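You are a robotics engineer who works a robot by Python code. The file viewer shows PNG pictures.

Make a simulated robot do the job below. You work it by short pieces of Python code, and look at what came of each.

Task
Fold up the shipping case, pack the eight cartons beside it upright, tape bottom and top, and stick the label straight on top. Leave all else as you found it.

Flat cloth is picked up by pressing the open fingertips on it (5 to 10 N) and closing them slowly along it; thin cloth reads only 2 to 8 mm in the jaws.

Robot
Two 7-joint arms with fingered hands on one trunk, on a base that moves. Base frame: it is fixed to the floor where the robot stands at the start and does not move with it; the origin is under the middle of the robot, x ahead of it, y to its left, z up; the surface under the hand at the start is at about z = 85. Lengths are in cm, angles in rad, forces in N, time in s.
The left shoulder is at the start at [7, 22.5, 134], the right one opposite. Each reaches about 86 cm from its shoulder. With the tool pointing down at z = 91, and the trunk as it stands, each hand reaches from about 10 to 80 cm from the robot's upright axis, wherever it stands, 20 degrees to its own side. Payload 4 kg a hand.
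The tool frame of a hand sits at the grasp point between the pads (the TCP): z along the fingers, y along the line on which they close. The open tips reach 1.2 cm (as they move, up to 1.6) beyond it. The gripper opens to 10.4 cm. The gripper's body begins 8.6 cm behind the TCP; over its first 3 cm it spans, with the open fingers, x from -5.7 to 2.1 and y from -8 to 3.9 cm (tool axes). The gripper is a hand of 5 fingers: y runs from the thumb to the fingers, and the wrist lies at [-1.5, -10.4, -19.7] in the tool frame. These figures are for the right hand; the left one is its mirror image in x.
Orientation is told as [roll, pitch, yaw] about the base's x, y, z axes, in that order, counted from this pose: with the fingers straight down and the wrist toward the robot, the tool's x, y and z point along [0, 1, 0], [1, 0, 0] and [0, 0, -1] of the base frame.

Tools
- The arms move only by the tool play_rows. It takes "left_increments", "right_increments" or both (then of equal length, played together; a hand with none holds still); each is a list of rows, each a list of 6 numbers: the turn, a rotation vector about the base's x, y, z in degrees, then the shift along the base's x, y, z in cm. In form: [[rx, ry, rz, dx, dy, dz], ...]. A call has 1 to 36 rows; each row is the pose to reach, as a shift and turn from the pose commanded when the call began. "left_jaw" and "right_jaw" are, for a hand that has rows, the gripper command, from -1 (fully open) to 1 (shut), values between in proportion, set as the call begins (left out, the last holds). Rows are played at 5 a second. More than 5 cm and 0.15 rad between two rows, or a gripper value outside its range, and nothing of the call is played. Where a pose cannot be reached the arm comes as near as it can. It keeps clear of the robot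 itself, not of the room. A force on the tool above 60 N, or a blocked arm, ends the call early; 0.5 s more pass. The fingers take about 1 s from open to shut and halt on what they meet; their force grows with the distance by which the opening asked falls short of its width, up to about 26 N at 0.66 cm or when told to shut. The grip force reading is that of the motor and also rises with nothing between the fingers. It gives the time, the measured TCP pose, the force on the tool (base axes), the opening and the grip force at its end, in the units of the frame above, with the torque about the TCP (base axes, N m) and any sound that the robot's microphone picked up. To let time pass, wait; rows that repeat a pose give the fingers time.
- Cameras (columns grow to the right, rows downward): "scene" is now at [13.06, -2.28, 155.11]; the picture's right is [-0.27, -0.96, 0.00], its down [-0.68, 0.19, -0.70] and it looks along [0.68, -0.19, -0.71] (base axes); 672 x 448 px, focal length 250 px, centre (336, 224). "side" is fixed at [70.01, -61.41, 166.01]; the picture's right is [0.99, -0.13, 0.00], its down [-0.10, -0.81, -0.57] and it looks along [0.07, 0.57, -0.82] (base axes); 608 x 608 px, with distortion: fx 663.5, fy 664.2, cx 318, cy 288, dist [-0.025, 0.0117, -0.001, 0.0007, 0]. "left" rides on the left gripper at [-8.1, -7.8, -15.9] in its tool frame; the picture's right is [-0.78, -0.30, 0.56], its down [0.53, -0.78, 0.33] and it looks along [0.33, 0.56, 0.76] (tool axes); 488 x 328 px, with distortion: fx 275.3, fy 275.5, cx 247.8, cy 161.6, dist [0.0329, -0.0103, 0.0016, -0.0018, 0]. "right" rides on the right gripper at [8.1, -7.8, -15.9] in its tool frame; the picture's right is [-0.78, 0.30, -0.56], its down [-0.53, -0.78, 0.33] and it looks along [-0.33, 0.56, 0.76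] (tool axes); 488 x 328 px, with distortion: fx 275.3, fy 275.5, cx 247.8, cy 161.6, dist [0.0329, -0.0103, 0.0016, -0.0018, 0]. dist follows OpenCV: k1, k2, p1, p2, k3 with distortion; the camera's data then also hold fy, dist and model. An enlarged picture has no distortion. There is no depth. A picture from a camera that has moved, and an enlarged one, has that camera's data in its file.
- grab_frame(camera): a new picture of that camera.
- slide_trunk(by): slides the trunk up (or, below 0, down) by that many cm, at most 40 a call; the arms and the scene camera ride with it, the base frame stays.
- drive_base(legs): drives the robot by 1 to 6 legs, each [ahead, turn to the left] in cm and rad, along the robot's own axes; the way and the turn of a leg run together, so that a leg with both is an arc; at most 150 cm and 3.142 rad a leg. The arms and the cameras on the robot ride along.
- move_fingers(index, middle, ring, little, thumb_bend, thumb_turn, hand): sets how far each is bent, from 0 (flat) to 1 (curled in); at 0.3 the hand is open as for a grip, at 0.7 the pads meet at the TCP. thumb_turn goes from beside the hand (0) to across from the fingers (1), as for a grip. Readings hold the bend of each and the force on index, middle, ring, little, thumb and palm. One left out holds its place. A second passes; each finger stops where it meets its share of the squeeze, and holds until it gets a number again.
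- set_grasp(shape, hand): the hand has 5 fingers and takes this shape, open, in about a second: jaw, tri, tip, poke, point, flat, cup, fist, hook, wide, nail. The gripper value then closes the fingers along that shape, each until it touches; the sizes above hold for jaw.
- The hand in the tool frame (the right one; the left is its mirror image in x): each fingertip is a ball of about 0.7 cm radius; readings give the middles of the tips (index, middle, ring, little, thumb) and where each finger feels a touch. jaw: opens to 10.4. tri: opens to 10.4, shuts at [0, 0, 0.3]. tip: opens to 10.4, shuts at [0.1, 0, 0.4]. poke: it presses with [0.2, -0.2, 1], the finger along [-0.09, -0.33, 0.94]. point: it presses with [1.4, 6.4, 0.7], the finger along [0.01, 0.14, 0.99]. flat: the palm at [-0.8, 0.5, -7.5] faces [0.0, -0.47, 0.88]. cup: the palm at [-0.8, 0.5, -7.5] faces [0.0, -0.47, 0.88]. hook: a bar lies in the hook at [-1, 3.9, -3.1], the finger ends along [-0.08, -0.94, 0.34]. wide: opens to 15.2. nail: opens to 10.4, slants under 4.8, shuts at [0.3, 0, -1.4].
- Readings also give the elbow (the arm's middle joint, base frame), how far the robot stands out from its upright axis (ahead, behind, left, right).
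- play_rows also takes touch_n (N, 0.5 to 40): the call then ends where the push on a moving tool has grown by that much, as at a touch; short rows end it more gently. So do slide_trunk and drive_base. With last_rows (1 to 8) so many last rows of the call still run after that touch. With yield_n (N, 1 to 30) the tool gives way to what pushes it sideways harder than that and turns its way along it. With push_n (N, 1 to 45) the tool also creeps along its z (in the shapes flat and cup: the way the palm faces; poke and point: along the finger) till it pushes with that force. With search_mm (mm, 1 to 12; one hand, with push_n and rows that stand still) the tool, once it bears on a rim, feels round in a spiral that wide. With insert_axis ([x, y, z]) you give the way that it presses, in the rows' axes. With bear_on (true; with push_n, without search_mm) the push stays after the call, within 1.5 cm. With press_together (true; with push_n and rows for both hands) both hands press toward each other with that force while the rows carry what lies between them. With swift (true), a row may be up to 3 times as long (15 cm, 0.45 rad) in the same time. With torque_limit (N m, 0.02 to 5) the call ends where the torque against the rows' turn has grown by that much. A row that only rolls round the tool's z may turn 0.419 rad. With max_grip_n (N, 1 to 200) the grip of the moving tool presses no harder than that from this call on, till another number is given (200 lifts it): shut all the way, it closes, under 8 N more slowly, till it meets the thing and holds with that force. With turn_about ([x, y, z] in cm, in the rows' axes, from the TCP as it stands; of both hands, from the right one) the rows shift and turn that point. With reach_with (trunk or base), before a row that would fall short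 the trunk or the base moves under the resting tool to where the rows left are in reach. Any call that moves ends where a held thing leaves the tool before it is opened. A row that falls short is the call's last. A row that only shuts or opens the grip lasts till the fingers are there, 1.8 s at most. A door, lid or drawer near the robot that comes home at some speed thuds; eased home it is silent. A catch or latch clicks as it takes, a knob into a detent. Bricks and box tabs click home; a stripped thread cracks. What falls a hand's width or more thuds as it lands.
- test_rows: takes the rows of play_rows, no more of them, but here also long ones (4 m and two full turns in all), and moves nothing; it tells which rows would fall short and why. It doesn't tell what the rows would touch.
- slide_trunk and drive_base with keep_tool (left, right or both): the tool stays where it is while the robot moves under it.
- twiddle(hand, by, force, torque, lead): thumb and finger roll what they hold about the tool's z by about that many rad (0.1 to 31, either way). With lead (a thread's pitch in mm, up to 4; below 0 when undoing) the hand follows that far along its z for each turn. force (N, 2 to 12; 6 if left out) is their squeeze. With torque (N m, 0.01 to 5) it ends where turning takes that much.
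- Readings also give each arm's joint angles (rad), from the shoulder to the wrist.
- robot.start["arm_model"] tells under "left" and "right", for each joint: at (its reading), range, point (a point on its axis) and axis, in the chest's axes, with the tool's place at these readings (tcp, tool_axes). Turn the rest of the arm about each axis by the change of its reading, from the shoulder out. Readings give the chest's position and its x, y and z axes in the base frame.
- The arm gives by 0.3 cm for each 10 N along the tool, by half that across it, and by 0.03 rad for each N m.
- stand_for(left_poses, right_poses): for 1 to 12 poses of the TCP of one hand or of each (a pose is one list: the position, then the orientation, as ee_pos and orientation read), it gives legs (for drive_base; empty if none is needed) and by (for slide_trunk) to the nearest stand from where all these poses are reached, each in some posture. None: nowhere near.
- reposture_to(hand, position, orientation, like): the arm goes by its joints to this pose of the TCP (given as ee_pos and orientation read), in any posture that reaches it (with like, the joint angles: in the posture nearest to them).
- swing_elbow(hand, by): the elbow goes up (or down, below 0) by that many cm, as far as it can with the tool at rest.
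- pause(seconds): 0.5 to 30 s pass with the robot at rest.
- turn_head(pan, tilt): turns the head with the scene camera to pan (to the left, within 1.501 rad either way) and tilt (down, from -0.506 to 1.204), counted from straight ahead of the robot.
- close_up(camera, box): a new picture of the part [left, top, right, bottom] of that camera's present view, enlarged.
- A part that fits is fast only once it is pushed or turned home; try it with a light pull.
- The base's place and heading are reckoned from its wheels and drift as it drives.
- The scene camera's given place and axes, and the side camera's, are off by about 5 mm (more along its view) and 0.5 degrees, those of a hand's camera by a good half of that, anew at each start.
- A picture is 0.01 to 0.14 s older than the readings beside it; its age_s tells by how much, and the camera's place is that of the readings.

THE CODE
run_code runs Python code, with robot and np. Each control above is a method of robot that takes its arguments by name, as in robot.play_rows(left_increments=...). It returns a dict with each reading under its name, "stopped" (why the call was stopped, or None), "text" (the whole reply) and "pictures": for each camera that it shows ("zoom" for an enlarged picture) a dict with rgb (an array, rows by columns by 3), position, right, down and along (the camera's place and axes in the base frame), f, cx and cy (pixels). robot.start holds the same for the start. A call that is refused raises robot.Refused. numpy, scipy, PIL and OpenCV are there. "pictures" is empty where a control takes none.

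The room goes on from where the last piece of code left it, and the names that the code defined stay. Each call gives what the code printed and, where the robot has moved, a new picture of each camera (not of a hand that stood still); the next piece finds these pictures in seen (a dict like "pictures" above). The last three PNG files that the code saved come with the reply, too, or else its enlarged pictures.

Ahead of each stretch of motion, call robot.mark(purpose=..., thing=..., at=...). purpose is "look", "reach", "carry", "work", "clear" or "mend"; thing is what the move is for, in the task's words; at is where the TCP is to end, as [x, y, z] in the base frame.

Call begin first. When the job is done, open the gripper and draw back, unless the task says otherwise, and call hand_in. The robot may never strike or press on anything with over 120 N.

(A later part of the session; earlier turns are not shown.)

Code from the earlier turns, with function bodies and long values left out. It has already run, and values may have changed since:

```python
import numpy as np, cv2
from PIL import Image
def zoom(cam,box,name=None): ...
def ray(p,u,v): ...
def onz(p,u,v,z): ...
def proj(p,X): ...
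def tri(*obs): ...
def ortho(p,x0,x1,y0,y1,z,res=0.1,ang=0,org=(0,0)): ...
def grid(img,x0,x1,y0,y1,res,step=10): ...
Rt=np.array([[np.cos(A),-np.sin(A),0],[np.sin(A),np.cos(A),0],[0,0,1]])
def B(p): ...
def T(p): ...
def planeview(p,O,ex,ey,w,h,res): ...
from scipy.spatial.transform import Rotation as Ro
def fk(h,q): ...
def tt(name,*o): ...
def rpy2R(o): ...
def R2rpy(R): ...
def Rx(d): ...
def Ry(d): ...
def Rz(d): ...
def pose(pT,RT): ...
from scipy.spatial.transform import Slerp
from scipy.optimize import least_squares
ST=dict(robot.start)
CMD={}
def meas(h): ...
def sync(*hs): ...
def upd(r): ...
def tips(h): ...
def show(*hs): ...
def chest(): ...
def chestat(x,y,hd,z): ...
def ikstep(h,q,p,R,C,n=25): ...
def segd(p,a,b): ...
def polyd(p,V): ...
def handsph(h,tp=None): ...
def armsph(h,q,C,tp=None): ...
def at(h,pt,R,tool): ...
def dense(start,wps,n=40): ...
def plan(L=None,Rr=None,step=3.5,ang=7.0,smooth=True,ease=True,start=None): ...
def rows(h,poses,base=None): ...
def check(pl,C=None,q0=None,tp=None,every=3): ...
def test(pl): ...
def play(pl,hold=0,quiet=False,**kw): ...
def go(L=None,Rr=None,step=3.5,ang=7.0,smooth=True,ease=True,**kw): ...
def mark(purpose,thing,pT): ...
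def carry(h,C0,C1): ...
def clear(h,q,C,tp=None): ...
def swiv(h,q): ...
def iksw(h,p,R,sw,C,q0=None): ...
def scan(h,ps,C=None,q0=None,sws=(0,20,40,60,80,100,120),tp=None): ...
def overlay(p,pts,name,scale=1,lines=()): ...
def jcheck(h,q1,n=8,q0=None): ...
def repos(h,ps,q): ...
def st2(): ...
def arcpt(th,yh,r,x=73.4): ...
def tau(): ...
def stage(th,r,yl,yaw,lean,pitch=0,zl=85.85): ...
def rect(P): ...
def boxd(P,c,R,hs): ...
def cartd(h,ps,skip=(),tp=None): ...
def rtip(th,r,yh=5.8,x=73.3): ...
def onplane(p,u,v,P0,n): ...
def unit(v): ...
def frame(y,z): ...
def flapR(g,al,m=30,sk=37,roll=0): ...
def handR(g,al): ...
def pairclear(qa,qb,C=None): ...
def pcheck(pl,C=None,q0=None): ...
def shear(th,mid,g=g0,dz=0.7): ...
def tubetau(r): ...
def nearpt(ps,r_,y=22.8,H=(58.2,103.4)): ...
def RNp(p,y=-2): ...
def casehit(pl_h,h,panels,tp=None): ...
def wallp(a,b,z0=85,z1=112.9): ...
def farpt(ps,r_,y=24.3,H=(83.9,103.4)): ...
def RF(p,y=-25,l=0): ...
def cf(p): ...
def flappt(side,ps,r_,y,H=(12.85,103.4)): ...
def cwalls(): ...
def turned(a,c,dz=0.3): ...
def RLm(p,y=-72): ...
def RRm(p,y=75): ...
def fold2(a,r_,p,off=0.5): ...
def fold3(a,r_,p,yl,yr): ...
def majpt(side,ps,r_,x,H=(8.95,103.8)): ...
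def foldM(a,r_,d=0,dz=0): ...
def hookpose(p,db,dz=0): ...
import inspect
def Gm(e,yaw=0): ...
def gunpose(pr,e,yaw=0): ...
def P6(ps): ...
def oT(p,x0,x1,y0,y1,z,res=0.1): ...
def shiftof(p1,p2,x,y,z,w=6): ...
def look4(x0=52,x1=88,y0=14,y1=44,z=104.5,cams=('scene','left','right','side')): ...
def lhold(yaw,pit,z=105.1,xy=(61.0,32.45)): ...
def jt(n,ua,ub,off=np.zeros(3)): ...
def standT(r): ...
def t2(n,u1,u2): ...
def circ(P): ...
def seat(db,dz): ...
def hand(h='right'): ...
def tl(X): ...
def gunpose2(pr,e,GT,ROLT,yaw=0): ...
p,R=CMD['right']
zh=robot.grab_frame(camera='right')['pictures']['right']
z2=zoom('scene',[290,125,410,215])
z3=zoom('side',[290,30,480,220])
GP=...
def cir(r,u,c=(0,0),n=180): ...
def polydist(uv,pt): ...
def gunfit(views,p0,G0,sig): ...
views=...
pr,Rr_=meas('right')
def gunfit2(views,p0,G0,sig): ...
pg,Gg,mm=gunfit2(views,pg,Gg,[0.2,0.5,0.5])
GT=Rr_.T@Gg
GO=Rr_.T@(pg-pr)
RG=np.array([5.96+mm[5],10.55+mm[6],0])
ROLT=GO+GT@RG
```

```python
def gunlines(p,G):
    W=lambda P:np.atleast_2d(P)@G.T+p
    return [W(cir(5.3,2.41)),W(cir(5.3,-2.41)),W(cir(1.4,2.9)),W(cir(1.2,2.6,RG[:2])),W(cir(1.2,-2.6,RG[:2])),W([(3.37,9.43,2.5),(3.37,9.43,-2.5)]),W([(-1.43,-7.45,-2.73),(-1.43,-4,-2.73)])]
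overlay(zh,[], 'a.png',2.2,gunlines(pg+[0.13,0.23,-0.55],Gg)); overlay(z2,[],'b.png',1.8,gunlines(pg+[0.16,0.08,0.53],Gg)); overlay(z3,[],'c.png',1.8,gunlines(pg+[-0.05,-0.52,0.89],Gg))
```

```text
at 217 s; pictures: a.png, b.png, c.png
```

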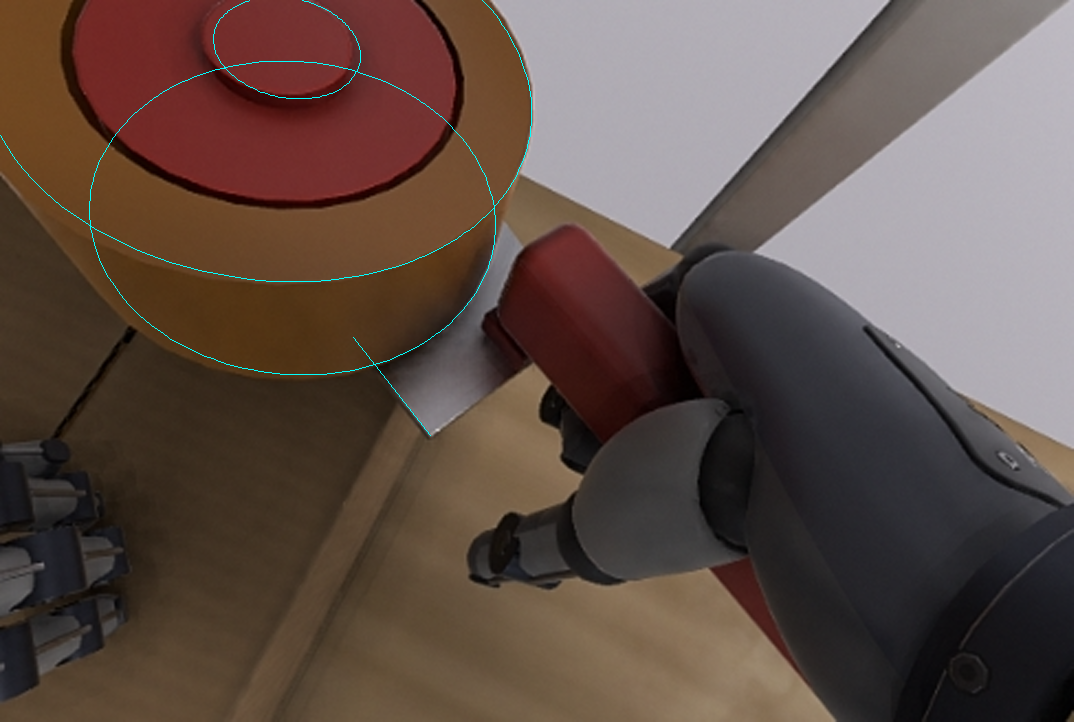

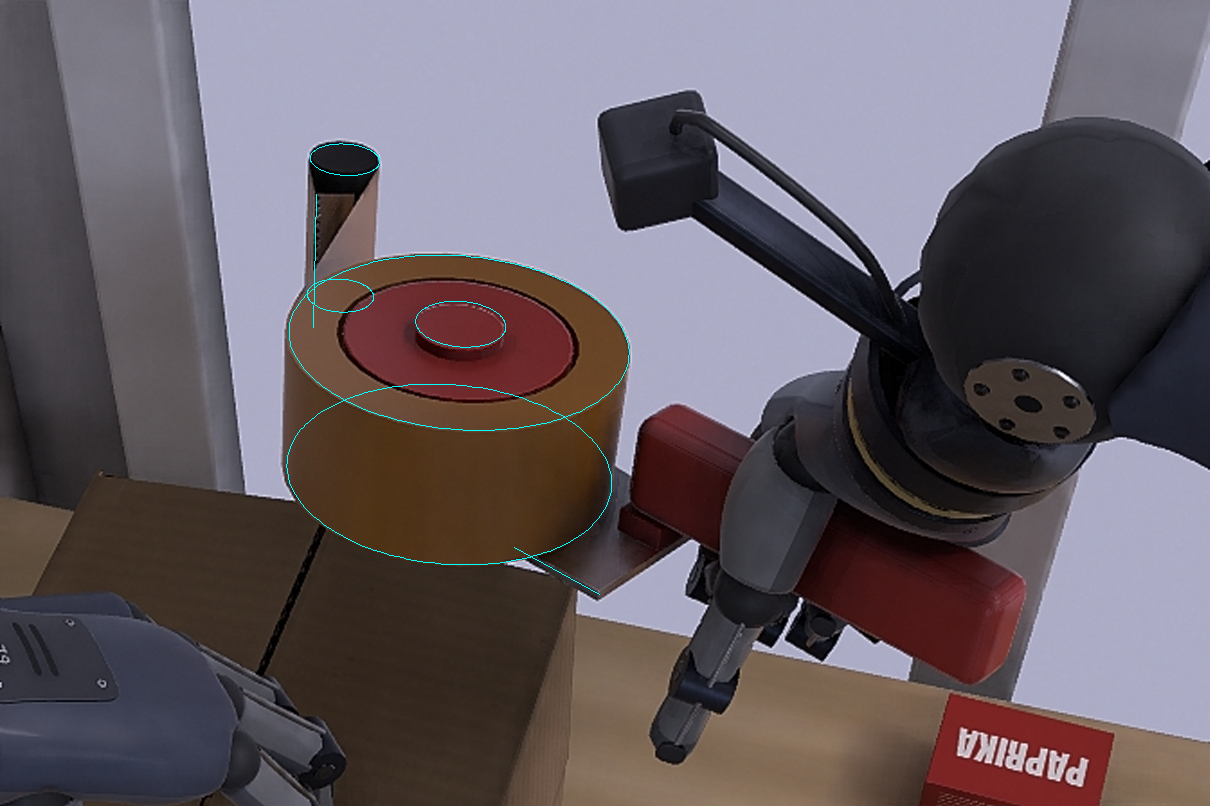

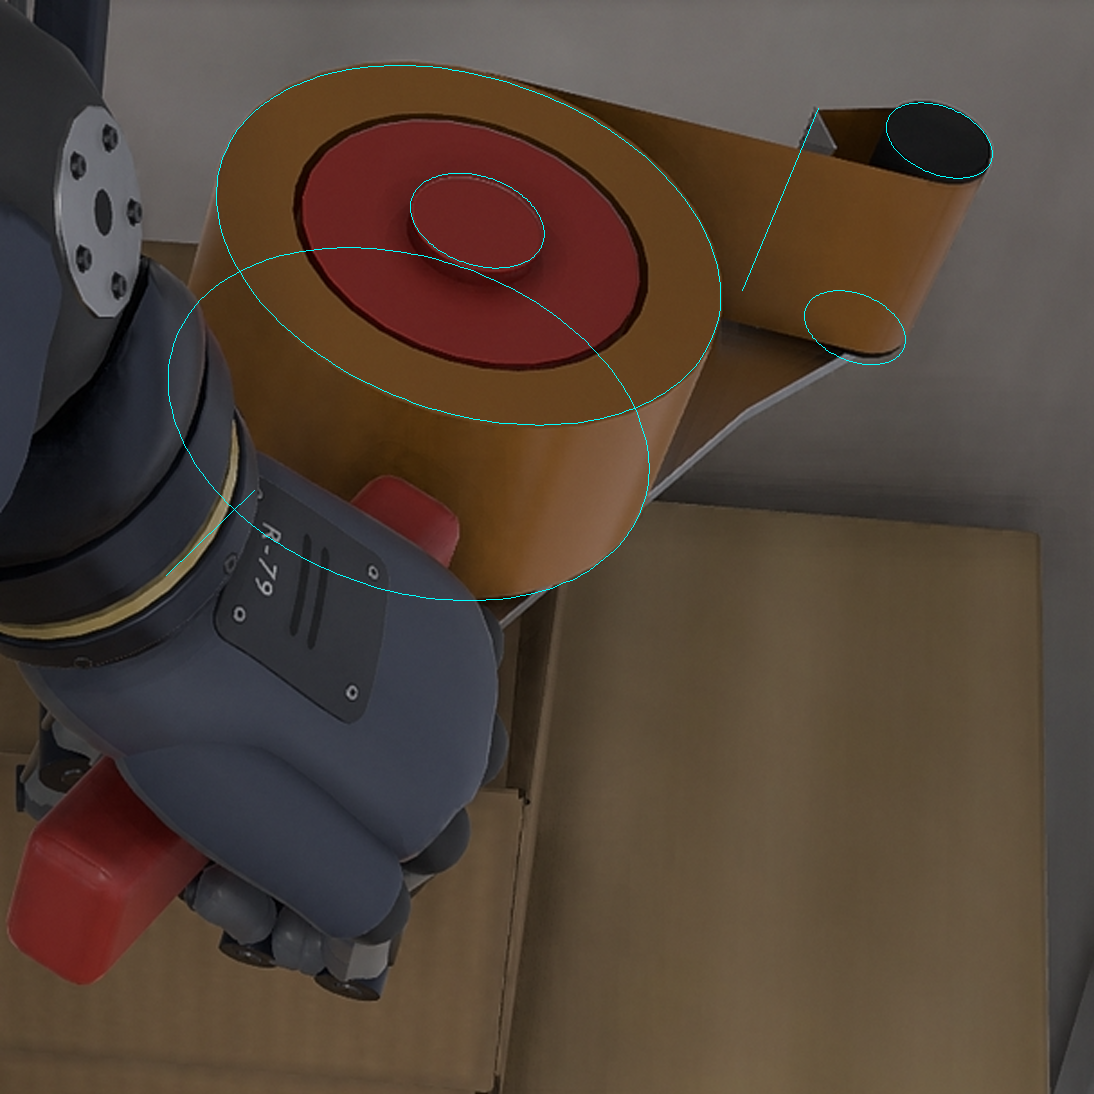

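```python
views[0][3][(5.3,2.5)]=[(533,105),(490,205),(290,285),(130,245),(40,175),(490,10)]
views[0][3][(5.3,2.5)].remove((40,175))
pg,Gg,mm=gunfit2(views,pg,Gg,[0.2,0.5,0.5])
GT=Rr_.T@Gg; GO=Rr_.T@(pg-pr); RG=np.array([5.96+mm[5],10.55+mm[6],0]); ROLT=GO+GT@RG
print('GT',GT.round(3),'GO',GO.round(2),'ROLT',ROLT.round(2))
def gunpts():
    P=[cir(5.35,u,n=24) for u in(-2.4,0,2.4)]+[cir(1.2,u,RG[:2],n=10) for u in(-2.5,0,2.5)]
    P+=[np.array([(b_,f_,u) for b_ in(1.55,3.8) for f_ in np.linspace(-6,-18.8,7) for u in(-1.6,1.6)]),np.array([(6.2,9.9,-2.8),(5.7,7.5,-2.8),(5.2,5.3,-2.8),(4.8,0,-2.8),(4.4,-7.4,-2.8),(-1.4,-7.4,-2.8),(3.37,9.43,2.5),(3.37,9.43,-2.5),(0,0,2.9)])]
    return np.vstack(P)
GPT=gunpts(); NR=slice(72,102)
def gunw(ps): return (GPT@GT.T+GO)@ps[1].T+ps[0]
def gpose(pr,e,yaw=0): return at('right',pr,Gm(e,yaw)@GT.T,ROLT)
def rollw(ps=None):
    ps=ps or meas('right'); G=ps[1]@GT; return ps[0]+ps[1]@ROLT, G
def gshow():
    p,G=rollw(); print('roller',p.round(2),'e %.1f'%np.degrees(np.arctan2(-G[2,1],G[0,1])),'u',G[:,2].round(3),'cmd',rollw(CMD['right'])[0].round(2))
def gcheck(pl,box=((70.65,28.65,94.7),(13.1,9.0,9.7)),every=1,q0=None,C=None,L=None):
    C=C or chest(); q={h:np.array((q0 or {}).get(h,ST[h+'_joint angles'])) for h in('left','right')}
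    n=len(next(iter(pl.values())))
    for i in range(n):
        er=0
        for h in pl: q[h],e1,e2=ikstep(h,q[h],*pl[h][i],C); er=max(er,e1,e2*20)
        ps=pl['right'][i] if 'right' in pl else CMD['right']; P=gunw(ps); d=boxd(P,np.array(box[0]),np.eye(3),np.array(box[1])); d2=np.delete(d,np.r_[NR])
        S,rs=armsph('left',q['left'],C); dl=(np.linalg.norm(P[:,None]-S[None],axis=2)-rs).min()
        if i%every==0 or i==n-1: print(i,rollw(ps)[0].round(1),'err%.1f'%er,'case %.1f/%.1f'%(d[NR].min(),d2.min()),'gun-L %.1f'%dl,'arms',pairclear(q['left'],q['right'],C),'xmax %.0f'%max(P[:,0].max(),(armsph('right',q['right'],C)[0][:,0]+4).max()),clear('right',q['right'],C).split('wall')[0],'Lwall',clear('left',q['left'],C).split('wall')[1].split('elb')[0],q['right'].round(1))
    return q
YS=28.65
pre=gpose((86.8,YS,98.8),85)
mid=(0.5*(CMD['right'][0]+pre[0])+[2.5,0,2.5],Slerp([0,1],Ro.from_matrix([CMD['right'][1],pre[1]]))(0.5).as_matrix())
plA=plan(None,[mid,gpose((88.5,YS,100.5),83),pre],step=3,ang=7.5); qA=gcheck(plA); test(plA)
```

```text
res [-0.    0.03 -0.06 -0.01  0.01  0.08  0.01  0.06 -0.05  0.08 -0.21 -0.11  0.04  0.04  0.11  0.03 -0.    0.04  0.02 -0.01 -0.01 -0.04  0.01  0.05  0.01  0.05
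  0.01  0.   -0.    0.09  0.09  0.09  0.05 -0.12 -0.   -0.04  0.07 -0.01 -0.02  0.03 -0.04 -0.   -0.    0.04 -0.05 -0.02  0.03  0.01  0.03 -0.04  0.04 -0.01
 -0.04]
model [ 0.04 -0.1 ] [[-0.    0.   -0.41]
 [-0.04 -0.08  0.02]
 [-0.03  0.07 -0.15]
 [ 0.07  0.01 -0.01]
 [ 0.1  -0.45 -0.07]]
offs [[-0.    0.11 -0.26]
 [ 0.3  -0.02  0.4 ]
 [-0.05 -0.44  0.7 ]]
GT [[-0.43  0.85  0.3 ]
 [ 0.87  0.48 -0.12]
 [-0.24  0.22 -0.95]] GO [10.61  2.71 -3.15] ROLT [17.01 12.86 -2.32]
0 [ 92.   30.2 111.8] err0.0 case 8.4/6.1 gun-L 7.3 arms (10.9, 27, 31) xmax 94 sign 15.3(7)  Lwall  7.1(7)  [ 0.8  1.1 -1.   1.8  0.9 -1.2  1.6]
1 [ 94.6  29.7 111.6] err0.0 case 10.3/7.0 gun-L 9.1 arms (11.1, 28, 31) xmax 97 sign 15.2(7)  Lwall  7.1(7)  [ 0.8  1.  -1.   1.8  1.  -1.2  1.6]
2 [ 96.9  29.1 111.1] err0.0 case 12.1/7.8 gun-L 11.0 arms (10.8, 30, 31) xmax 99 sign 15.2(7)  Lwall  7.1(7)  [ 0.9  1.  -1.   1.7  1.1 -1.3  1.6]
3 [ 98.9  28.4 110.6] err0.0 case 13.7/8.5 gun-L 13.0 arms (10.8, 30, 31) xmax 101 sign 15.2(7)  Lwall  7.1(7)  [ 0.9  1.  -1.   1.6  1.2 -1.3  1.7]
4 [100.5  27.7 109.9] err0.0 case 15.0/8.9 gun-L 14.8 arms (11.1, 30, 31) xmax 103 sign 15.3(7)  Lwall  7.1(7)  [ 0.9  0.9 -0.9  1.5  1.2 -1.4  1.7]
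5 [101.9  27.  109.1] err0.0 case 16.1/9.3 gun-L 15.8 arms (11.7, 25, 31) xmax 104 sign 15.5(7)  Lwall  7.1(7)  [ 0.9  0.9 -0.9  1.4  1.3 -1.4  1.8]
6 [102.9  26.2 108.2] err0.0 case 16.9/9.8 gun-L 16.8 arms (12.0, 25, 31) xmax 105 sign 15.7(7)  Lwall  7.1(7)  [ 1.   0.8 -0.9  1.3  1.3 -1.4  1.8]
7 [103.5  25.5 107.2] err0.0 case 17.4/10.2 gun-L 17.3 arms (12.5, 25, 31) xmax 106 sign 16.0(7)  Lwall  7.1(7)  [ 1.   0.8 -0.9  1.2  1.4 -1.5  1.9]
8 [103.8  24.8 106.2] err0.0 case 17.6/10.6 gun-L 17.2 arms (13.2, 25, 31) xmax 106 sign 16.3(7)  Lwall  7.1(7)  [ 1.   0.7 -0.9  1.2  1.4 -1.5  1.9]
9 [103.7  24.2 105.2] err0.0 case 17.5/11.0 gun-L 17.2 arms (14.0, 25, 31) xmax 106 sign 16.6(7)  Lwall  7.1(7)  [ 1.   0.7 -0.8  1.1  1.5 -1.5  2. ]
10 [103.3  23.7 104.2] err0.0 case 17.1/11.3 gun-L 17.3 arms (14.9, 25, 31) xmax 106 sign 16.9(7)  Lwall  7.1(7)  [ 1.1  0.7 -0.8  1.   1.5 -1.5  2.1]
11 [102.7  23.5 103.3] err0.0 case 16.5/11.2 gun-L 17.2 arms (15.9, 25, 31) xmax 105 sign 17.2(7)  Lwall  7.1(7)  [ 1.1  0.6 -0.8  0.9  1.5 -1.5  2.1]
12 [101.9  23.6 102.6] err0.0 case 15.7/11.1 gun-L 17.2 arms (16.5, 25, 30) xmax 104 sign 17.6(6)  Lwall  7.1(7)  [ 1.1  0.6 -0.8  0.8  1.6 -1.5  2.2]
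13 [100.8  23.9 101.9] err0.0 case 14.7/10.9 gun-L 17.5 arms (16.6, 25, 30) xmax 105 sign 17.9(6)  Lwall  7.1(7)  [ 1.1  0.6 -0.8  0.8  1.6 -1.5  2.3]
14 [ 99.5  24.4 101.4] err0.0 case 13.5/10.5 gun-L 17.9 arms (16.4, 25, 25) xmax 105 sign 18.3(6)  Lwall  7.1(7)  [ 1.1  0.5 -0.7  0.7  1.6 -1.5  2.3]
15 [ 98.   25.1 101. ] err0.0 case 12.2/10.1 gun-L 18.4 arms (16.0, 25, 25) xmax 105 sign 18.6(6)  Lwall  7.1(7)  [ 1.2  0.5 -0.7  0.6  1.6 -1.5  2.4]
16 [ 96.3  25.8 100.7] err0.0 case 10.7/9.6 gun-L 18.8 arms (15.7, 25, 25) xmax 105 sign 18.8(6)  Lwall  7.1(7)  [ 1.2  0.5 -0.7  0.6  1.7 -1.5  2.5]
17 [ 94.5  26.6 100.5] err0.0 case 9.0/8.9 gun-L 18.6 arms (15.6, 25, 25) xmax 104 sign 18.7(6)  Lwall  7.1(7)  [ 1.2  0.4 -0.7  0.6  1.7 -1.5  2.6]
18 [ 92.5  27.4 100.5] err0.0 case 7.2/7.6 gun-L 18.3 arms (15.5, 25, 25) xmax 103 sign 18.3(6)  Lwall  7.1(7)  [ 1.2  0.4 -0.6  0.6  1.7 -1.4  2.7]
19 [ 90.3  28.2 100.5] err0.0 case 5.2/6.0 gun-L 17.4 arms (15.4, 25, 25) xmax 102 sign 17.4(6)  Lwall  7.1(7)  [ 1.1  0.4 -0.6  0.6  1.7 -1.4  2.9]
20 [ 88.2  28.6 100.3] err0.0 case 3.2/4.1 gun-L 16.1 arms (15.2, 25, 25) xmax 101 sign 16.4(7)  Lwall  7.1(7)  [ 1.1  0.5 -0.6  0.7  1.8 -1.3  3. ]
21 [86.8 28.6 98.8] err0.0 case 1.9/2.7 gun-L 14.8 arms (13.8, 25, 25) xmax 100 sign 15.3(7)  Lwall  7.1(7)  [ 1.   0.5 -0.6  0.7  1.8 -1.3  3. ]
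TEST: every row is in reach
at 217 s; pictures: scene, side
```

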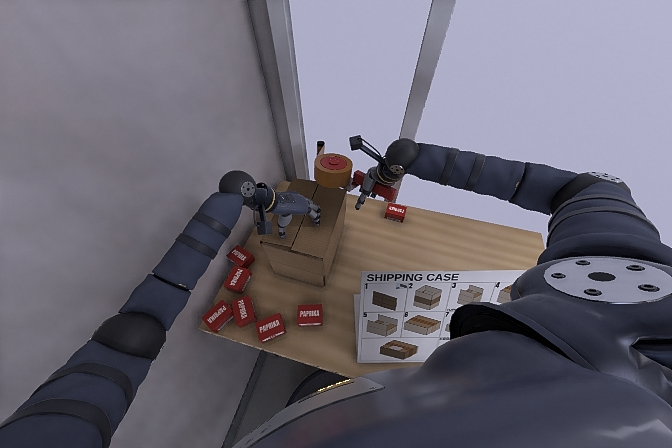

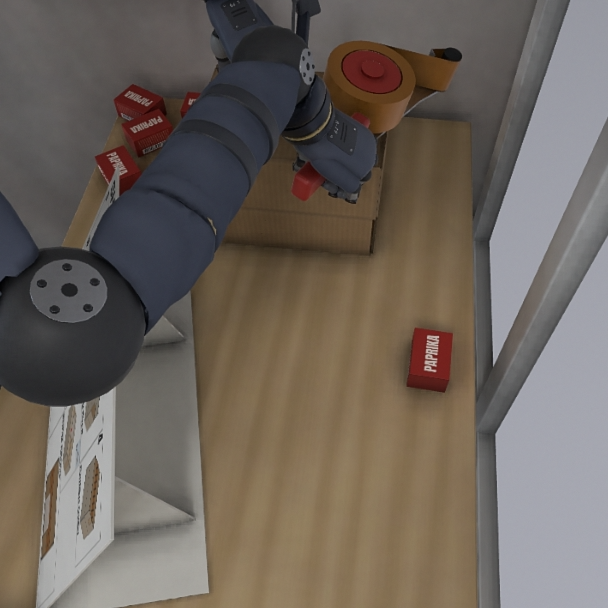

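```python
C=chest(); qn=np.array(ST['right_joint angles'])
def fkT(h,q,C): pp,RR,_,_=fk(h,q); return C[0]+C[1]@pp,C[1]@RR
for e in (85,80):
  for sw in (70,90,110):
    q,er=iksw('right',*gpose((86.8,YS,98.8),e),sw,C,[1.0,0.7,-1.2,1.3,-1.1,1.0,0]); print(e,sw,round(er,3),q.round(2),clear('right',q,C))
qt,_=iksw('right',*gpose((87.5,YS,101.5),82),90,C,[1.0,0.7,-1.2,1.3,-1.1,1.0,0])
for t in np.linspace(0,1,11):
    ps=fkT('right',qn+(qt-qn)*t,C); p,G=rollw(ps); print(round(t,1),'tcp',ps[0].round(0),'roller',p.round(0),'f',G[:,1].round(2),'u',G[:,2].round(2))
```

```text
85 70 0.0 [ 1.18  0.57 -1.1   0.71 -0.92  1.15 -0.24] sign 18.7(6) wall 18.3(31) elb [ 69.  -5. 134.]
85 90 0.0 [ 1.31  0.6  -1.5   0.71 -0.55  1.07 -0.35] sign 21.4(6) wall 18.3(31) elb [ 70.  -5. 137.]
85 110 0.0 [ 1.45  0.58 -1.91  0.71 -0.15  1.03 -0.48] sign 23.8(5) wall 18.3(31) elb [ 70.  -4. 140.]
80 70 0.0 [ 1.12  0.65 -1.07  0.94 -1.02  1.03 -0.18] sign 17.7(7) wall 18.3(31) elb [ 69.  -8. 133.]
80 90 0.0 [ 1.3   0.69 -1.5   0.94 -0.63  0.91 -0.31] sign 21.4(6) wall 18.3(31) elb [ 70.  -8. 137.]
80 110 0.0 [ 1.5   0.67 -1.94  0.94 -0.2   0.85 -0.5 ] sign 24.7(5) wall 18.3(31) elb [ 71.  -7. 141.]
0.0 tcp [ 77.  14. 109.] roller [ 91.  30. 112.] f [ 0.43  0.9  -0.07] u [ 0.21 -0.02  0.98]
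0.1 tcp [ 82.  18. 110.] roller [ 91.  36. 118.] f [0.24 0.97 0.08] u [-0.03 -0.08  1.  ]
0.2 tcp [ 86.  21. 112.] roller [ 89.  40. 122.] f [0.   0.99 0.15] u [-0.29 -0.14  0.95]
0.3 tcp [ 90.  24. 115.] roller [ 85.  43. 124.] f [-0.24  0.97  0.1 ] u [-0.52 -0.21  0.83]
0.4 tcp [ 92.  27. 117.] roller [ 81.  45. 124.] f [-0.45  0.89 -0.05] u [-0.7  -0.31  0.65]
0.5 tcp [ 93.  30. 120.] roller [ 78.  45. 121.] f [-0.57  0.78 -0.28] u [-0.8  -0.43  0.42]
0.6 tcp [ 93.  32. 122.] roller [ 76.  44. 116.] f [-0.58  0.62 -0.52] u [-0.79 -0.57  0.2 ]
0.7 tcp [ 93.  34. 123.] roller [ 76.  41. 111.] f [-0.49  0.44 -0.75] u [-0.69 -0.73  0.02]
0.8 tcp [ 92.  35. 123.] roller [ 79.  37. 106.] f [-0.32  0.27 -0.91] u [-0.5  -0.86 -0.08]
0.9 tcp [ 90.  35. 123.] roller [ 83.  33. 103.] f [-0.09  0.11 -0.99] u [-0.26 -0.96 -0.09]
1.0 tcp [ 89.  35. 122.] roller [ 87.  29. 102.] f [ 0.14 -0.   -0.99] u [ 0. -1. -0.]
at 217 s; pictures: none, as the robot has not moved
```

```python
ts=np.linspace(0,1,11)
Rs_=[fkT('right',qn+(qt-qn)*t,C)[1] for t in ts]
RP=[(90.8,30.2,112),(90,33,115.5),(87,35,118),(83,36,119.5),(80,36,119.5),(78.5,35,118),(78.5,33.5,115.5),(80.5,31.5,112.5),(84,30,109.5),(87,29,106.5),(88,YS,103)]
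W=[at('right',RP[i],Rs_[i],ROLT) for i in range(1,11)]+[gpose((86.6,YS,98.8),83)]
plA=plan(None,W,step=3.2,ang=8); qA=gcheck(plA); test(plA); print([p.round(0).tolist() for p,R in plA['right']])
```

```text
0 [ 90.7  31.  112.6] err0.0 case 8.0/6.1 gun-L 6.4 arms (11.4, 27, 31) xmax 92 sign 15.4(7)  Lwall  7.1(7)  [ 0.8  1.1 -1.   1.9  0.9 -1.1  1.5]
1 [ 90.5  32.1 114.1] err0.0 case 9.1/7.0 gun-L 6.6 arms (12.4, 27, 31) xmax 92 sign 15.3(7)  Lwall  7.1(7)  [ 0.7  1.1 -1.1  1.8  0.8 -1.   1.5]
2 [ 89.9  33.1 115.6] err0.0 case 10.0/6.9 gun-L 6.7 arms (13.3, 28, 31) xmax 91 sign 15.2(9)  Lwall  7.1(7)  [ 0.7  1.1 -1.1  1.8  0.7 -0.8  1.4]
3 [ 89.   34.  116.7] err0.0 case 10.6/6.7 gun-L 6.6 arms (14.0, 24, 18) xmax 90 sign 14.9(10)  Lwall  7.1(7)  [ 0.7  1.1 -1.1  1.8  0.6 -0.8  1.4]
4 [ 87.7  34.7 117.6] err0.0 case 11.0/6.5 gun-L 6.4 arms (13.7, 24, 18) xmax 91 sign 14.6(10)  Lwall  7.1(7)  [ 0.7  1.1 -1.1  1.8  0.5 -0.7  1.3]
5 [ 86.3  35.3 118.3] err0.0 case 11.3/6.2 gun-L 6.0 arms (13.5, 24, 18) xmax 92 sign 14.2(10)  Lwall  7.1(7)  [ 0.7  1.1 -1.1  1.7  0.4 -0.6  1.3]
6 [ 84.8  35.7 118.9] err0.0 case 11.8/6.0 gun-L 5.7 arms (13.5, 24, 18) xmax 92 sign 14.1(10)  Lwall  7.1(7)  [ 0.7  1.1 -1.1  1.7  0.3 -0.5  1.2]
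7 [ 83.3  36.  119.4] err0.0 case 12.3/5.9 gun-L 5.4 arms (13.8, 24, 18) xmax 93 sign 14.1(10)  Lwall  7.1(7)  [ 0.7  1.1 -1.1  1.7  0.2 -0.4  1.2]
8 [ 82.   36.1 119.6] err0.0 case 12.5/5.6 gun-L 5.5 arms (14.1, 24, 18) xmax 94 sign 14.2(10)  Lwall  7.1(7)  [ 0.7  1.1 -1.   1.7  0.2 -0.3  1.1]
9 [ 80.9  36.1 119.6] err0.0 case 12.6/5.6 gun-L 5.7 arms (14.7, 24, 18) xmax 95 sign 14.4(9)  Lwall  7.1(7)  [ 0.7  1.1 -1.   1.6  0.1 -0.3  1.1]
10 [ 80.   36.  119.5] err0.0 case 12.6/5.5 gun-L 6.2 arms (15.4, 24, 18) xmax 96 sign 14.6(9)  Lwall  7.1(7)  [ 0.7  1.1 -1.   1.6  0.  -0.2  1. ]
11 [ 79.3  35.8 119.1] err0.0 case 12.3/5.4 gun-L 6.8 arms (16.3, 24, 18) xmax 97 sign 14.9(7)  Lwall  7.1(7)  [ 0.7  1.1 -1.   1.5 -0.  -0.1  1. ]
12 [ 78.8  35.4 118.6] err0.0 case 11.9/5.5 gun-L 7.2 arms (17.3, 24, 18) xmax 97 sign 15.1(7)  Lwall  7.1(7)  [ 0.8  1.1 -1.   1.5 -0.1  0.   0.9]
13 [ 78.5  34.9 117.9] err0.0 case 11.4/5.5 gun-L 6.8 arms (18.4, 24, 18) xmax 98 sign 15.2(7)  Lwall  7.1(7)  [ 0.8  1.1 -1.   1.4 -0.1  0.1  0.9]
14 [ 78.3  34.5 117.1] err0.0 case 10.7/5.7 gun-L 6.5 arms (19.6, 24, 18) xmax 100 sign 15.5(7)  Lwall  7.1(7)  [ 0.8  1.  -1.   1.4 -0.2  0.2  0.8]
15 [ 78.3  34.  116.3] err0.0 case 10.1/6.1 gun-L 6.1 arms (20.7, 24, 18) xmax 101 sign 15.7(7)  Lwall  7.1(7)  [ 0.9  1.  -1.   1.3 -0.3  0.3  0.7]
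16 [ 78.6  33.4 115.3] err0.0 case 9.3/6.6 gun-L 6.0 arms (22.0, 24, 18) xmax 101 sign 16.0(7)  Lwall  7.1(7)  [ 0.9  1.  -1.   1.3 -0.3  0.3  0.7]
17 [ 79.1  32.7 114.3] err0.0 case 8.5/6.9 gun-L 6.3 arms (22.9, 25, 24) xmax 102 sign 16.5(7)  Lwall  7.1(7)  [ 0.9  1.  -1.   1.2 -0.4  0.4  0.6]
18 [ 79.9  32.  113.3] err0.0 case 7.6/7.1 gun-L 7.0 arms (23.1, 25, 24) xmax 103 sign 16.9(7)  Lwall  7.1(7)  [ 1.   0.9 -1.   1.2 -0.4  0.5  0.5]
19 [ 80.7  31.3 112.2] err0.0 case 6.6/7.0 gun-L 7.8 arms (23.1, 25, 24) xmax 103 sign 17.4(7)  Lwall  7.1(7)  [ 1.   0.9 -1.   1.1 -0.5  0.6  0.4]
20 [ 81.8  30.7 111.3] err0.0 case 5.6/6.2 gun-L 8.3 arms (23.2, 25, 24) xmax 104 sign 18.1(7)  Lwall  7.1(7)  [ 1.1  0.9 -1.1  1.  -0.5  0.7  0.4]
21 [ 83.1  30.2 110.3] err0.0 case 4.5/5.4 gun-L 9.3 arms (23.1, 25, 24) xmax 104 sign 18.8(7)  Lwall  7.1(7)  [ 1.1  0.8 -1.1  1.  -0.6  0.8  0.3]
22 [ 84.6  29.8 108.9] err0.0 case 3.2/4.8 gun-L 10.7 arms (22.9, 25, 24) xmax 104 sign 19.5(6)  Lwall  7.1(7)  [ 1.2  0.8 -1.1  0.9 -0.6  0.9  0.2]
23 [ 85.7  29.4 107.8] err0.0 case 2.1/4.9 gun-L 11.9 arms (22.2, 25, 24) xmax 103 sign 20.0(6)  Lwall  7.1(7)  [ 1.2  0.7 -1.1  0.8 -0.7  1.   0.1]
24 [ 86.6  29.1 106.8] err0.0 case 1.9/4.8 gun-L 13.0 arms (21.3, 25, 24) xmax 102 sign 20.4(6)  Lwall  7.1(7)  [ 1.2  0.7 -1.1  0.8 -0.7  1.   0. ]
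25 [ 87.3  28.9 106. ] err0.0 case 2.2/4.5 gun-L 14.0 arms (20.2, 25, 24) xmax 101 sign 20.9(6)  Lwall  7.1(7)  [ 1.3  0.7 -1.1  0.8 -0.8  1.1 -0. ]
26 [ 87.3  29.1 104.7] err0.0 case 2.1/3.7 gun-L 14.5 arms (18.1, 25, 24) xmax 100 sign 21.0(6)  Lwall  7.1(7)  [ 1.3  0.7 -1.2  0.8 -0.8  1.1 -0.1]
27 [ 87.9  28.8 103.2] err0.0 case 2.9/3.8 gun-L 15.6 arms (16.2, 25, 25) xmax 100 sign 20.9(6)  Lwall  7.1(7)  [ 1.3  0.6 -1.2  0.8 -0.9  1.1 -0.2]
28 [ 87.   28.7 100.6] err0.0 case 2.1/2.9 gun-L 14.9 arms (14.0, 25, 25) xmax 99 sign 19.8(6)  Lwall  7.1(7)  [ 1.2  0.6 -1.2  0.8 -0.9  1.1 -0.2]
29 [86.6 28.6 98.8] err0.0 case 1.7/2.5 gun-L 14.2 arms (12.9, 25, 25) xmax 99 sign 19.1(6)  Lwall  7.1(7)  [ 1.2  0.6 -1.2  0.8 -0.9  1.1 -0.2]
TEST: right hand would fall short: row 24, 25, 26, 27, 28, 29, 30 (row 24: the arm is stretched; short by 0.6 cm and 2.932 rad; another posture of the arm reaches the last pose; with reach_with the robot looks for a place from which the rows are in reach)
[[78.0, 15.0, 108.0], [79.0, 15.0, 108.0], [81.0, 15.0, 108.0], [82.0, 16.0, 108.0], [84.0, 16.0, 108.0], [85.0, 16.0, 108.0], [86.0, 17.0, 109.0], [87.0, 17.0, 110.0], [88.0, 18.0, 111.0], [89.0, 18.0, 112.0], [91.0, 18.0, 113.0], [92.0, 19.0, 115.0], [93.0, 19.0, 116.0], [94.0, 20.0, 117.0], [95.0, 21.0, 119.0], [95.0, 21.0, 120.0], [96.0, 22.0, 121.0], [96.0, 23.0, 123.0], [97.0, 24.0, 124.0], [97.0, 25.0, 125.0], [97.0, 26.0, 126.0], [97.0, 27.0, 126.0], [97.0, 28.0, 126.0], [96.0, 30.0, 126.0], [95.0, 31.0, 126.0], [94.0, 32.0, 126.0], [92.0, 34.0, 125.0], [90.0, 35.0, 124.0], [89.0, 35.0, 121.0], [89.0, 35.0, 119.0]]
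at 217 s; pictures: scene, side
```

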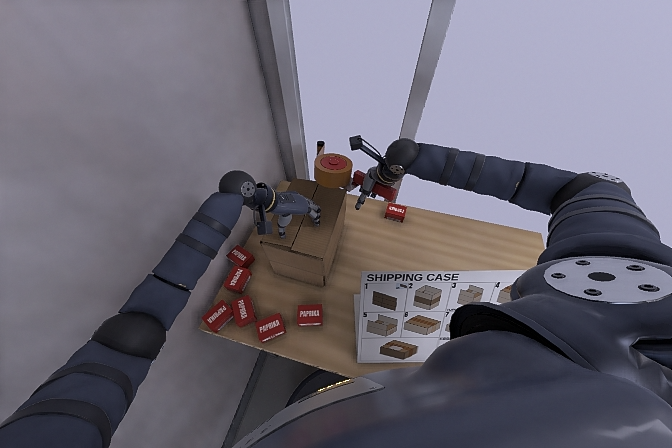

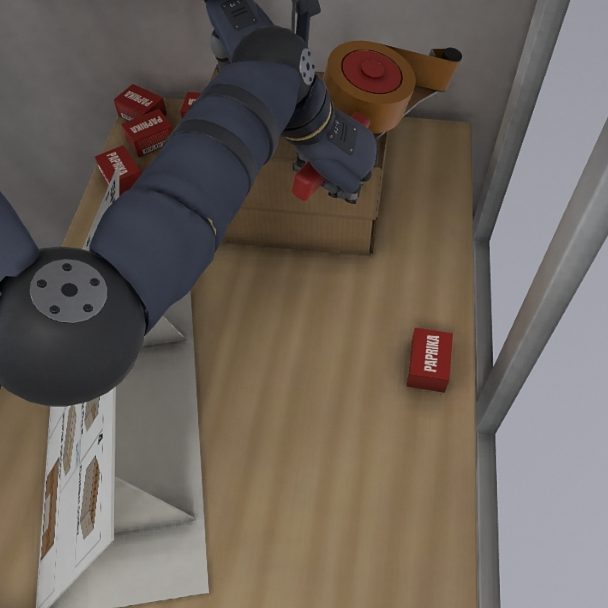

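```python
import textwrap
src=inspect.getsource(gcheck).replace("(armsph('right',q['right'],C)[0][:,0]+4).max()","(armsph('right',q['right'],C)[0][:,0]+armsph('right',q['right'],C)[1]).max()")
exec(src)
RP=[(90.8,30.2,112),(89,32,116),(85.5,33,119.5),(81,33,122),(77,32,123),(74.5,31,122),(74,30,119.5),(75.5,29.5,116),(79.5,29,112.5),(85,28.8,109),(88,YS,104)]
W=[at('right',RP[i],Rs_[i],ROLT) for i in range(1,11)]+[gpose((86.6,YS,98.8),83)]
plA=plan(None,W,step=3.4,ang=8.3); qA=gcheck(plA,every=2); print(len(plA['right']))
test({'right':plA['right'][:20]})
```

```text
0 [ 90.4  30.8 112.8] err0.0 case 8.0/6.3 gun-L 6.4 arms (11.5, 27, 31) xmax 92 sign 15.5(7)  Lwall  7.1(7)  [ 0.8  1.1 -1.   1.9  0.8 -1.1  1.5]
2 [ 88.8  32.1 116.2] err0.0 case 10.1/7.7 gun-L 6.6 arms (13.7, 27, 31) xmax 90 sign 15.6(10)  Lwall  7.1(7)  [ 0.7  1.2 -1.1  1.9  0.7 -0.8  1.4]
4 [ 86.   33.  119.1] err0.0 case 12.1/7.9 gun-L 6.2 arms (15.3, 24, 18) xmax 88 sign 15.4(11)  Lwall  7.1(7)  [ 0.7  1.2 -1.1  1.9  0.5 -0.6  1.3]
6 [ 82.5  33.2 121.2] err0.0 case 14.1/8.1 gun-L 6.0 arms (16.2, 24, 18) xmax 89 sign 15.6(12)  Lwall  7.1(7)  [ 0.6  1.2 -1.   1.8  0.3 -0.5  1.3]
8 [ 79.2  32.7 122.6] err0.0 case 15.5/8.6 gun-L 6.3 arms (17.7, 24, 18) xmax 89 sign 16.3(11)  Lwall  7.1(7)  [ 0.6  1.3 -1.   1.8  0.1 -0.3  1.2]
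10 [ 76.5  31.8 122.9] err0.0 case 16.1/9.1 gun-L 7.1 arms (19.5, 24, 18) xmax 90 sign 17.2(11)  Lwall  7.1(7)  [ 0.6  1.3 -1.   1.8 -0.1 -0.2  1.1]
12 [ 74.7  31.1 122.2] err0.0 case 15.6/9.5 gun-L 6.2 arms (20.9, 24, 18) xmax 92 sign 18.0(10)  Lwall  7.1(7)  [ 0.7  1.3 -0.9  1.7 -0.2 -0.   1. ]
14 [ 74.   30.4 120.6] err0.0 case 14.4/9.8 gun-L 4.5 arms (22.4, 24, 18) xmax 93 sign 18.5(7)  Lwall  7.1(7)  [ 0.8  1.2 -1.   1.7 -0.3  0.1  0.9]
16 [ 74.2  29.8 118.4] err0.0 case 12.5/10.0 gun-L 2.9 arms (22.8, 25, 24) xmax 94 sign 18.3(7)  Lwall  7.1(7)  [ 0.9  1.2 -1.   1.6 -0.4  0.3  0.8]
18 [ 75.6  29.5 115.8] err0.0 case 10.2/10.2 gun-L 3.1 arms (22.2, 25, 24) xmax 95 sign 18.2(7)  Lwall  7.1(7)  [ 1.   1.1 -1.   1.5 -0.6  0.5  0.6]
20 [ 78.4  29.1 113.4] err0.0 case 7.6/8.5 gun-L 6.1 arms (21.9, 25, 24) xmax 96 sign 18.7(7)  Lwall  7.1(7)  [ 1.1  1.  -1.   1.3 -0.7  0.7  0.5]
22 [ 82.1  28.8 110.6] err0.0 case 4.8/6.3 gun-L 8.7 arms (21.2, 25, 24) xmax 96 sign 19.6(7)  Lwall  7.1(7)  [ 1.1  0.9 -1.   1.1 -0.8  0.9  0.3]
24 [ 86.1  28.8 108.1] err0.0 case 2.8/5.1 gun-L 12.7 arms (20.2, 25, 24) xmax 98 sign 20.7(6)  Lwall  7.1(7)  [ 1.2  0.7 -1.1  0.9 -0.9  1.   0.1]
26 [ 87.9  28.7 103.8] err0.0 case 3.0/3.8 gun-L 15.4 arms (16.4, 25, 25) xmax 99 sign 20.5(6)  Lwall  7.1(7)  [ 1.2  0.6 -1.1  0.8 -1.   1.1 -0.1]
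28 [86.6 28.6 98.8] err0.0 case 1.7/2.5 gun-L 14.2 arms (12.9, 25, 25) xmax 98 sign 18.4(6)  Lwall  7.1(7)  [ 1.2  0.6 -1.1  0.8 -0.9  1.1 -0.2]
29
TEST: every row is in reach
at 217 s; pictures: scene, side
```

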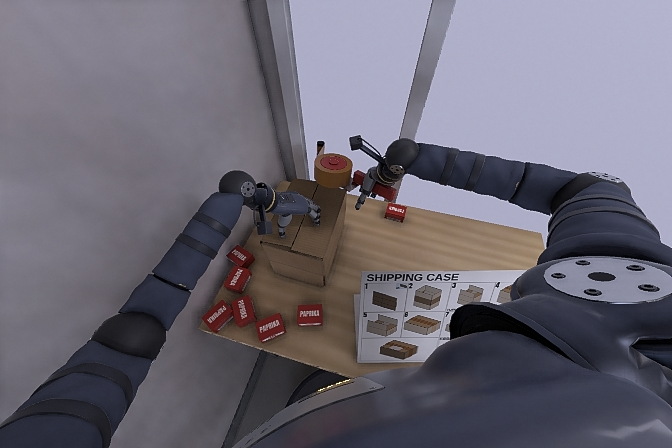

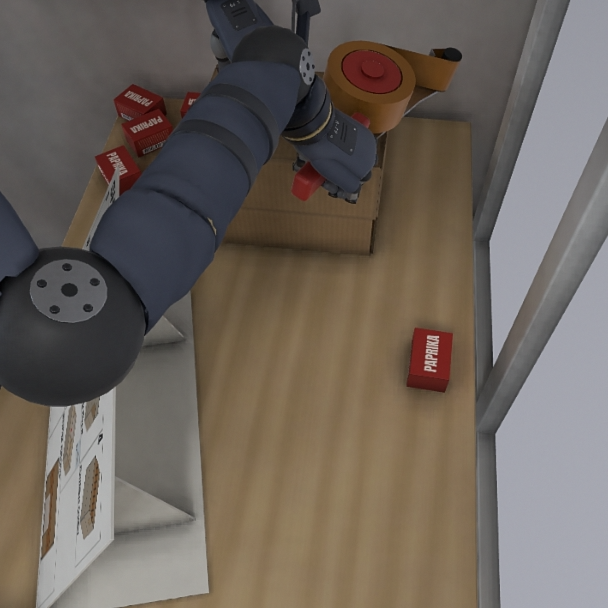

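```python
RP[5:9]=[(75,31,122.5),(75.2,30,120),(77,29.5,116.5),(80.5,29,112.8)]; RP[10]=(87.4,YS,104)
W=[at('right',RP[i],Rs_[i],ROLT) for i in range(1,11)]+[gpose((86.6,YS,98.8),82)]
plA=plan(None,W,step=3.4,ang=8.3)
mark('carry','tape gun',W[-1][0])
r=play({'right':plA['right'][:20]}); gshow(); hand()
plB={'right':plA['right'][20:]}; qA=gcheck(plB,every=2); test(plB)
```

```text
["right joints allow a turn about the tool's z of: [2.094, -3.316]"]
right p [ 93.63  24.19 129.14] rpy [-73.  -6. 135.] F [-0.3 -0.6 -3.3] Tq [ 0.12 -0.27 -0.04] w 3.56 ff [7.6, 8.8, 8.7, 16.8, 21.8, 34.1] elb [ 68. -20. 136.] q [ 1.09  1.03 -1.1   1.31 -0.54  0.59  0.51]
roller [ 78.23  29.2  115.08] e 118.1 u [-0.62 -0.79 -0.03] cmd [ 78.11  29.24 115.02]
tips [[0.59, -0.39, -3.66], [-0.92, -0.87, -4.13], [-2.48, -1.13, -4.64], [-4.17, -0.33, -5.28], [-0.12, -2.96, 0.73]]
bend [0.87, 0.9, 0.9, 0.89, 0.33, 1.0] ff [7.6, 8.8, 8.7, 16.8, 21.8, 34.1] grip 49.4
['right_touch: [[0.71, -0.46, -4.21], [-0.82, -0.89, -4.46], [-2.33, -1.27, -5.04], [-3.81, -0.9, -5.5], [0.46, -1.66, -7.69]]']
0 [ 79.5  29.1 113.7] err0.0 case 8.0/8.9 gun-L 7.1 arms (22.9, 25, 24) xmax 97 sign 19.9(7)  Lwall  7.1(7)  [ 1.1  1.  -1.1  1.3 -0.6  0.7  0.4]
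2 [ 82.7  28.8 110.8] err0.0 case 5.0/6.5 gun-L 9.4 arms (21.8, 25, 24) xmax 97 sign 20.6(6)  Lwall  7.1(7)  [ 1.2  0.9 -1.1  1.1 -0.7  0.9  0.2]
4 [ 85.8  28.8 108. ] err0.0 case 2.6/5.0 gun-L 12.4 arms (20.0, 25, 24) xmax 98 sign 21.3(6)  Lwall  7.1(7)  [ 1.3  0.7 -1.2  0.9 -0.8  1.   0. ]
6 [ 87.3  28.7 103.8] err0.0 case 2.4/3.2 gun-L 14.9 arms (16.0, 25, 25) xmax 98 sign 21.1(6)  Lwall  7.1(7)  [ 1.3  0.7 -1.2  0.9 -0.9  1.1 -0.1]
8 [86.6 28.6 98.8] err0.0 case 1.7/2.5 gun-L 14.1 arms (12.5, 25, 25) xmax 97 sign 19.0(6)  Lwall  7.1(7)  [ 1.2  0.6 -1.2  0.9 -0.9  1.  -0.2]
TEST: every row is in reach
at 222 s; pictures: scene, right, side
```

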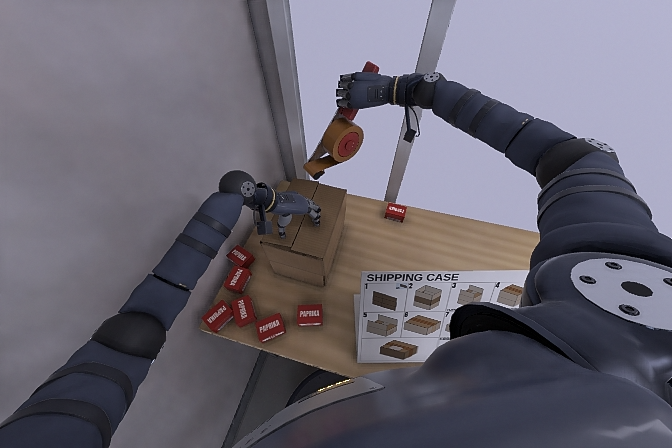

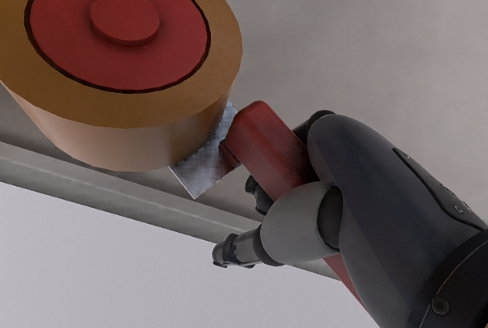

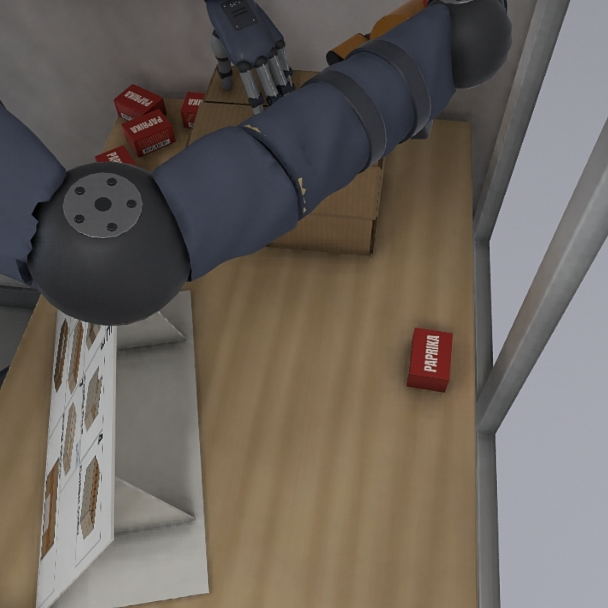

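```python
sync('left'); pL,RL=CMD['left']; print(pL)
n=len(plB['right']); plB['left']=[(pL+np.array([0,0,-0.65])*min(1,(i+1)/4),RL) for i in range(n)]
r=play(plB,hold=2); gshow(); print(tips('left').round(2))
z2=zoom('scene',[250,90,410,260],'b.png'); z3=zoom('side',[290,20,480,210],'c.png'); zh=robot.grab_frame(camera='right')['pictures']['right']
def gunov(pic,name,sc=1.5,off=(0,0,0)):
    p,R=meas('right'); overlay(pic,[],name,sc,gunlines(p+R@GO+off,R@GT))
gunov(z2,'b.png'); gunov(z3,'c.png')
```

```text
[ 64.47  28.65 106.04]
["left joints allow a turn about the tool's z of: [1.047, -1.571]", "right joints allow a turn about the tool's z of: [3.491, -1.745]"]
right p [ 88.53  34.79 119.29] rpy [-77.  36. 172.] F [ 0.4  0.2 -3.7] Tq [ 0.23  0.05 -0.02] w 3.57 ff [8.4, 8.5, 8.5, 16.8, 21.8, 35.0] elb [ 69.  -7. 134.] q [ 1.19  0.62 -1.2   0.84 -0.88  1.05 -0.23]
left p [ 64.42  28.5  105.49] rpy [  0.  -1. -48.] F [-1.8  0.7  9.5] Tq [ 0.04  0.01 -0.01] w 8.48 ff [0.0, 4.8, 0.0, 0.0, 4.6, 0.0] elb [ 28.  41. 121.] q [ 0.79  0.06 -0.91  1.27  1.06 -1.23 -0.72]
roller [86.83 28.82 98.76] e 82.0 u [-0. -1.  0.] cmd [86.6  28.65 98.8 ]
[[ 67.18  24.45 105.1 ]
 [ 68.48  25.63 105.13]
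 [ 69.69  26.74 105.54]
 [ 71.01  27.69 107.06]
 [ 61.15  32.23 105.08]]
at 225 s; pictures: scene, right, left, side, b.png, c.png
```

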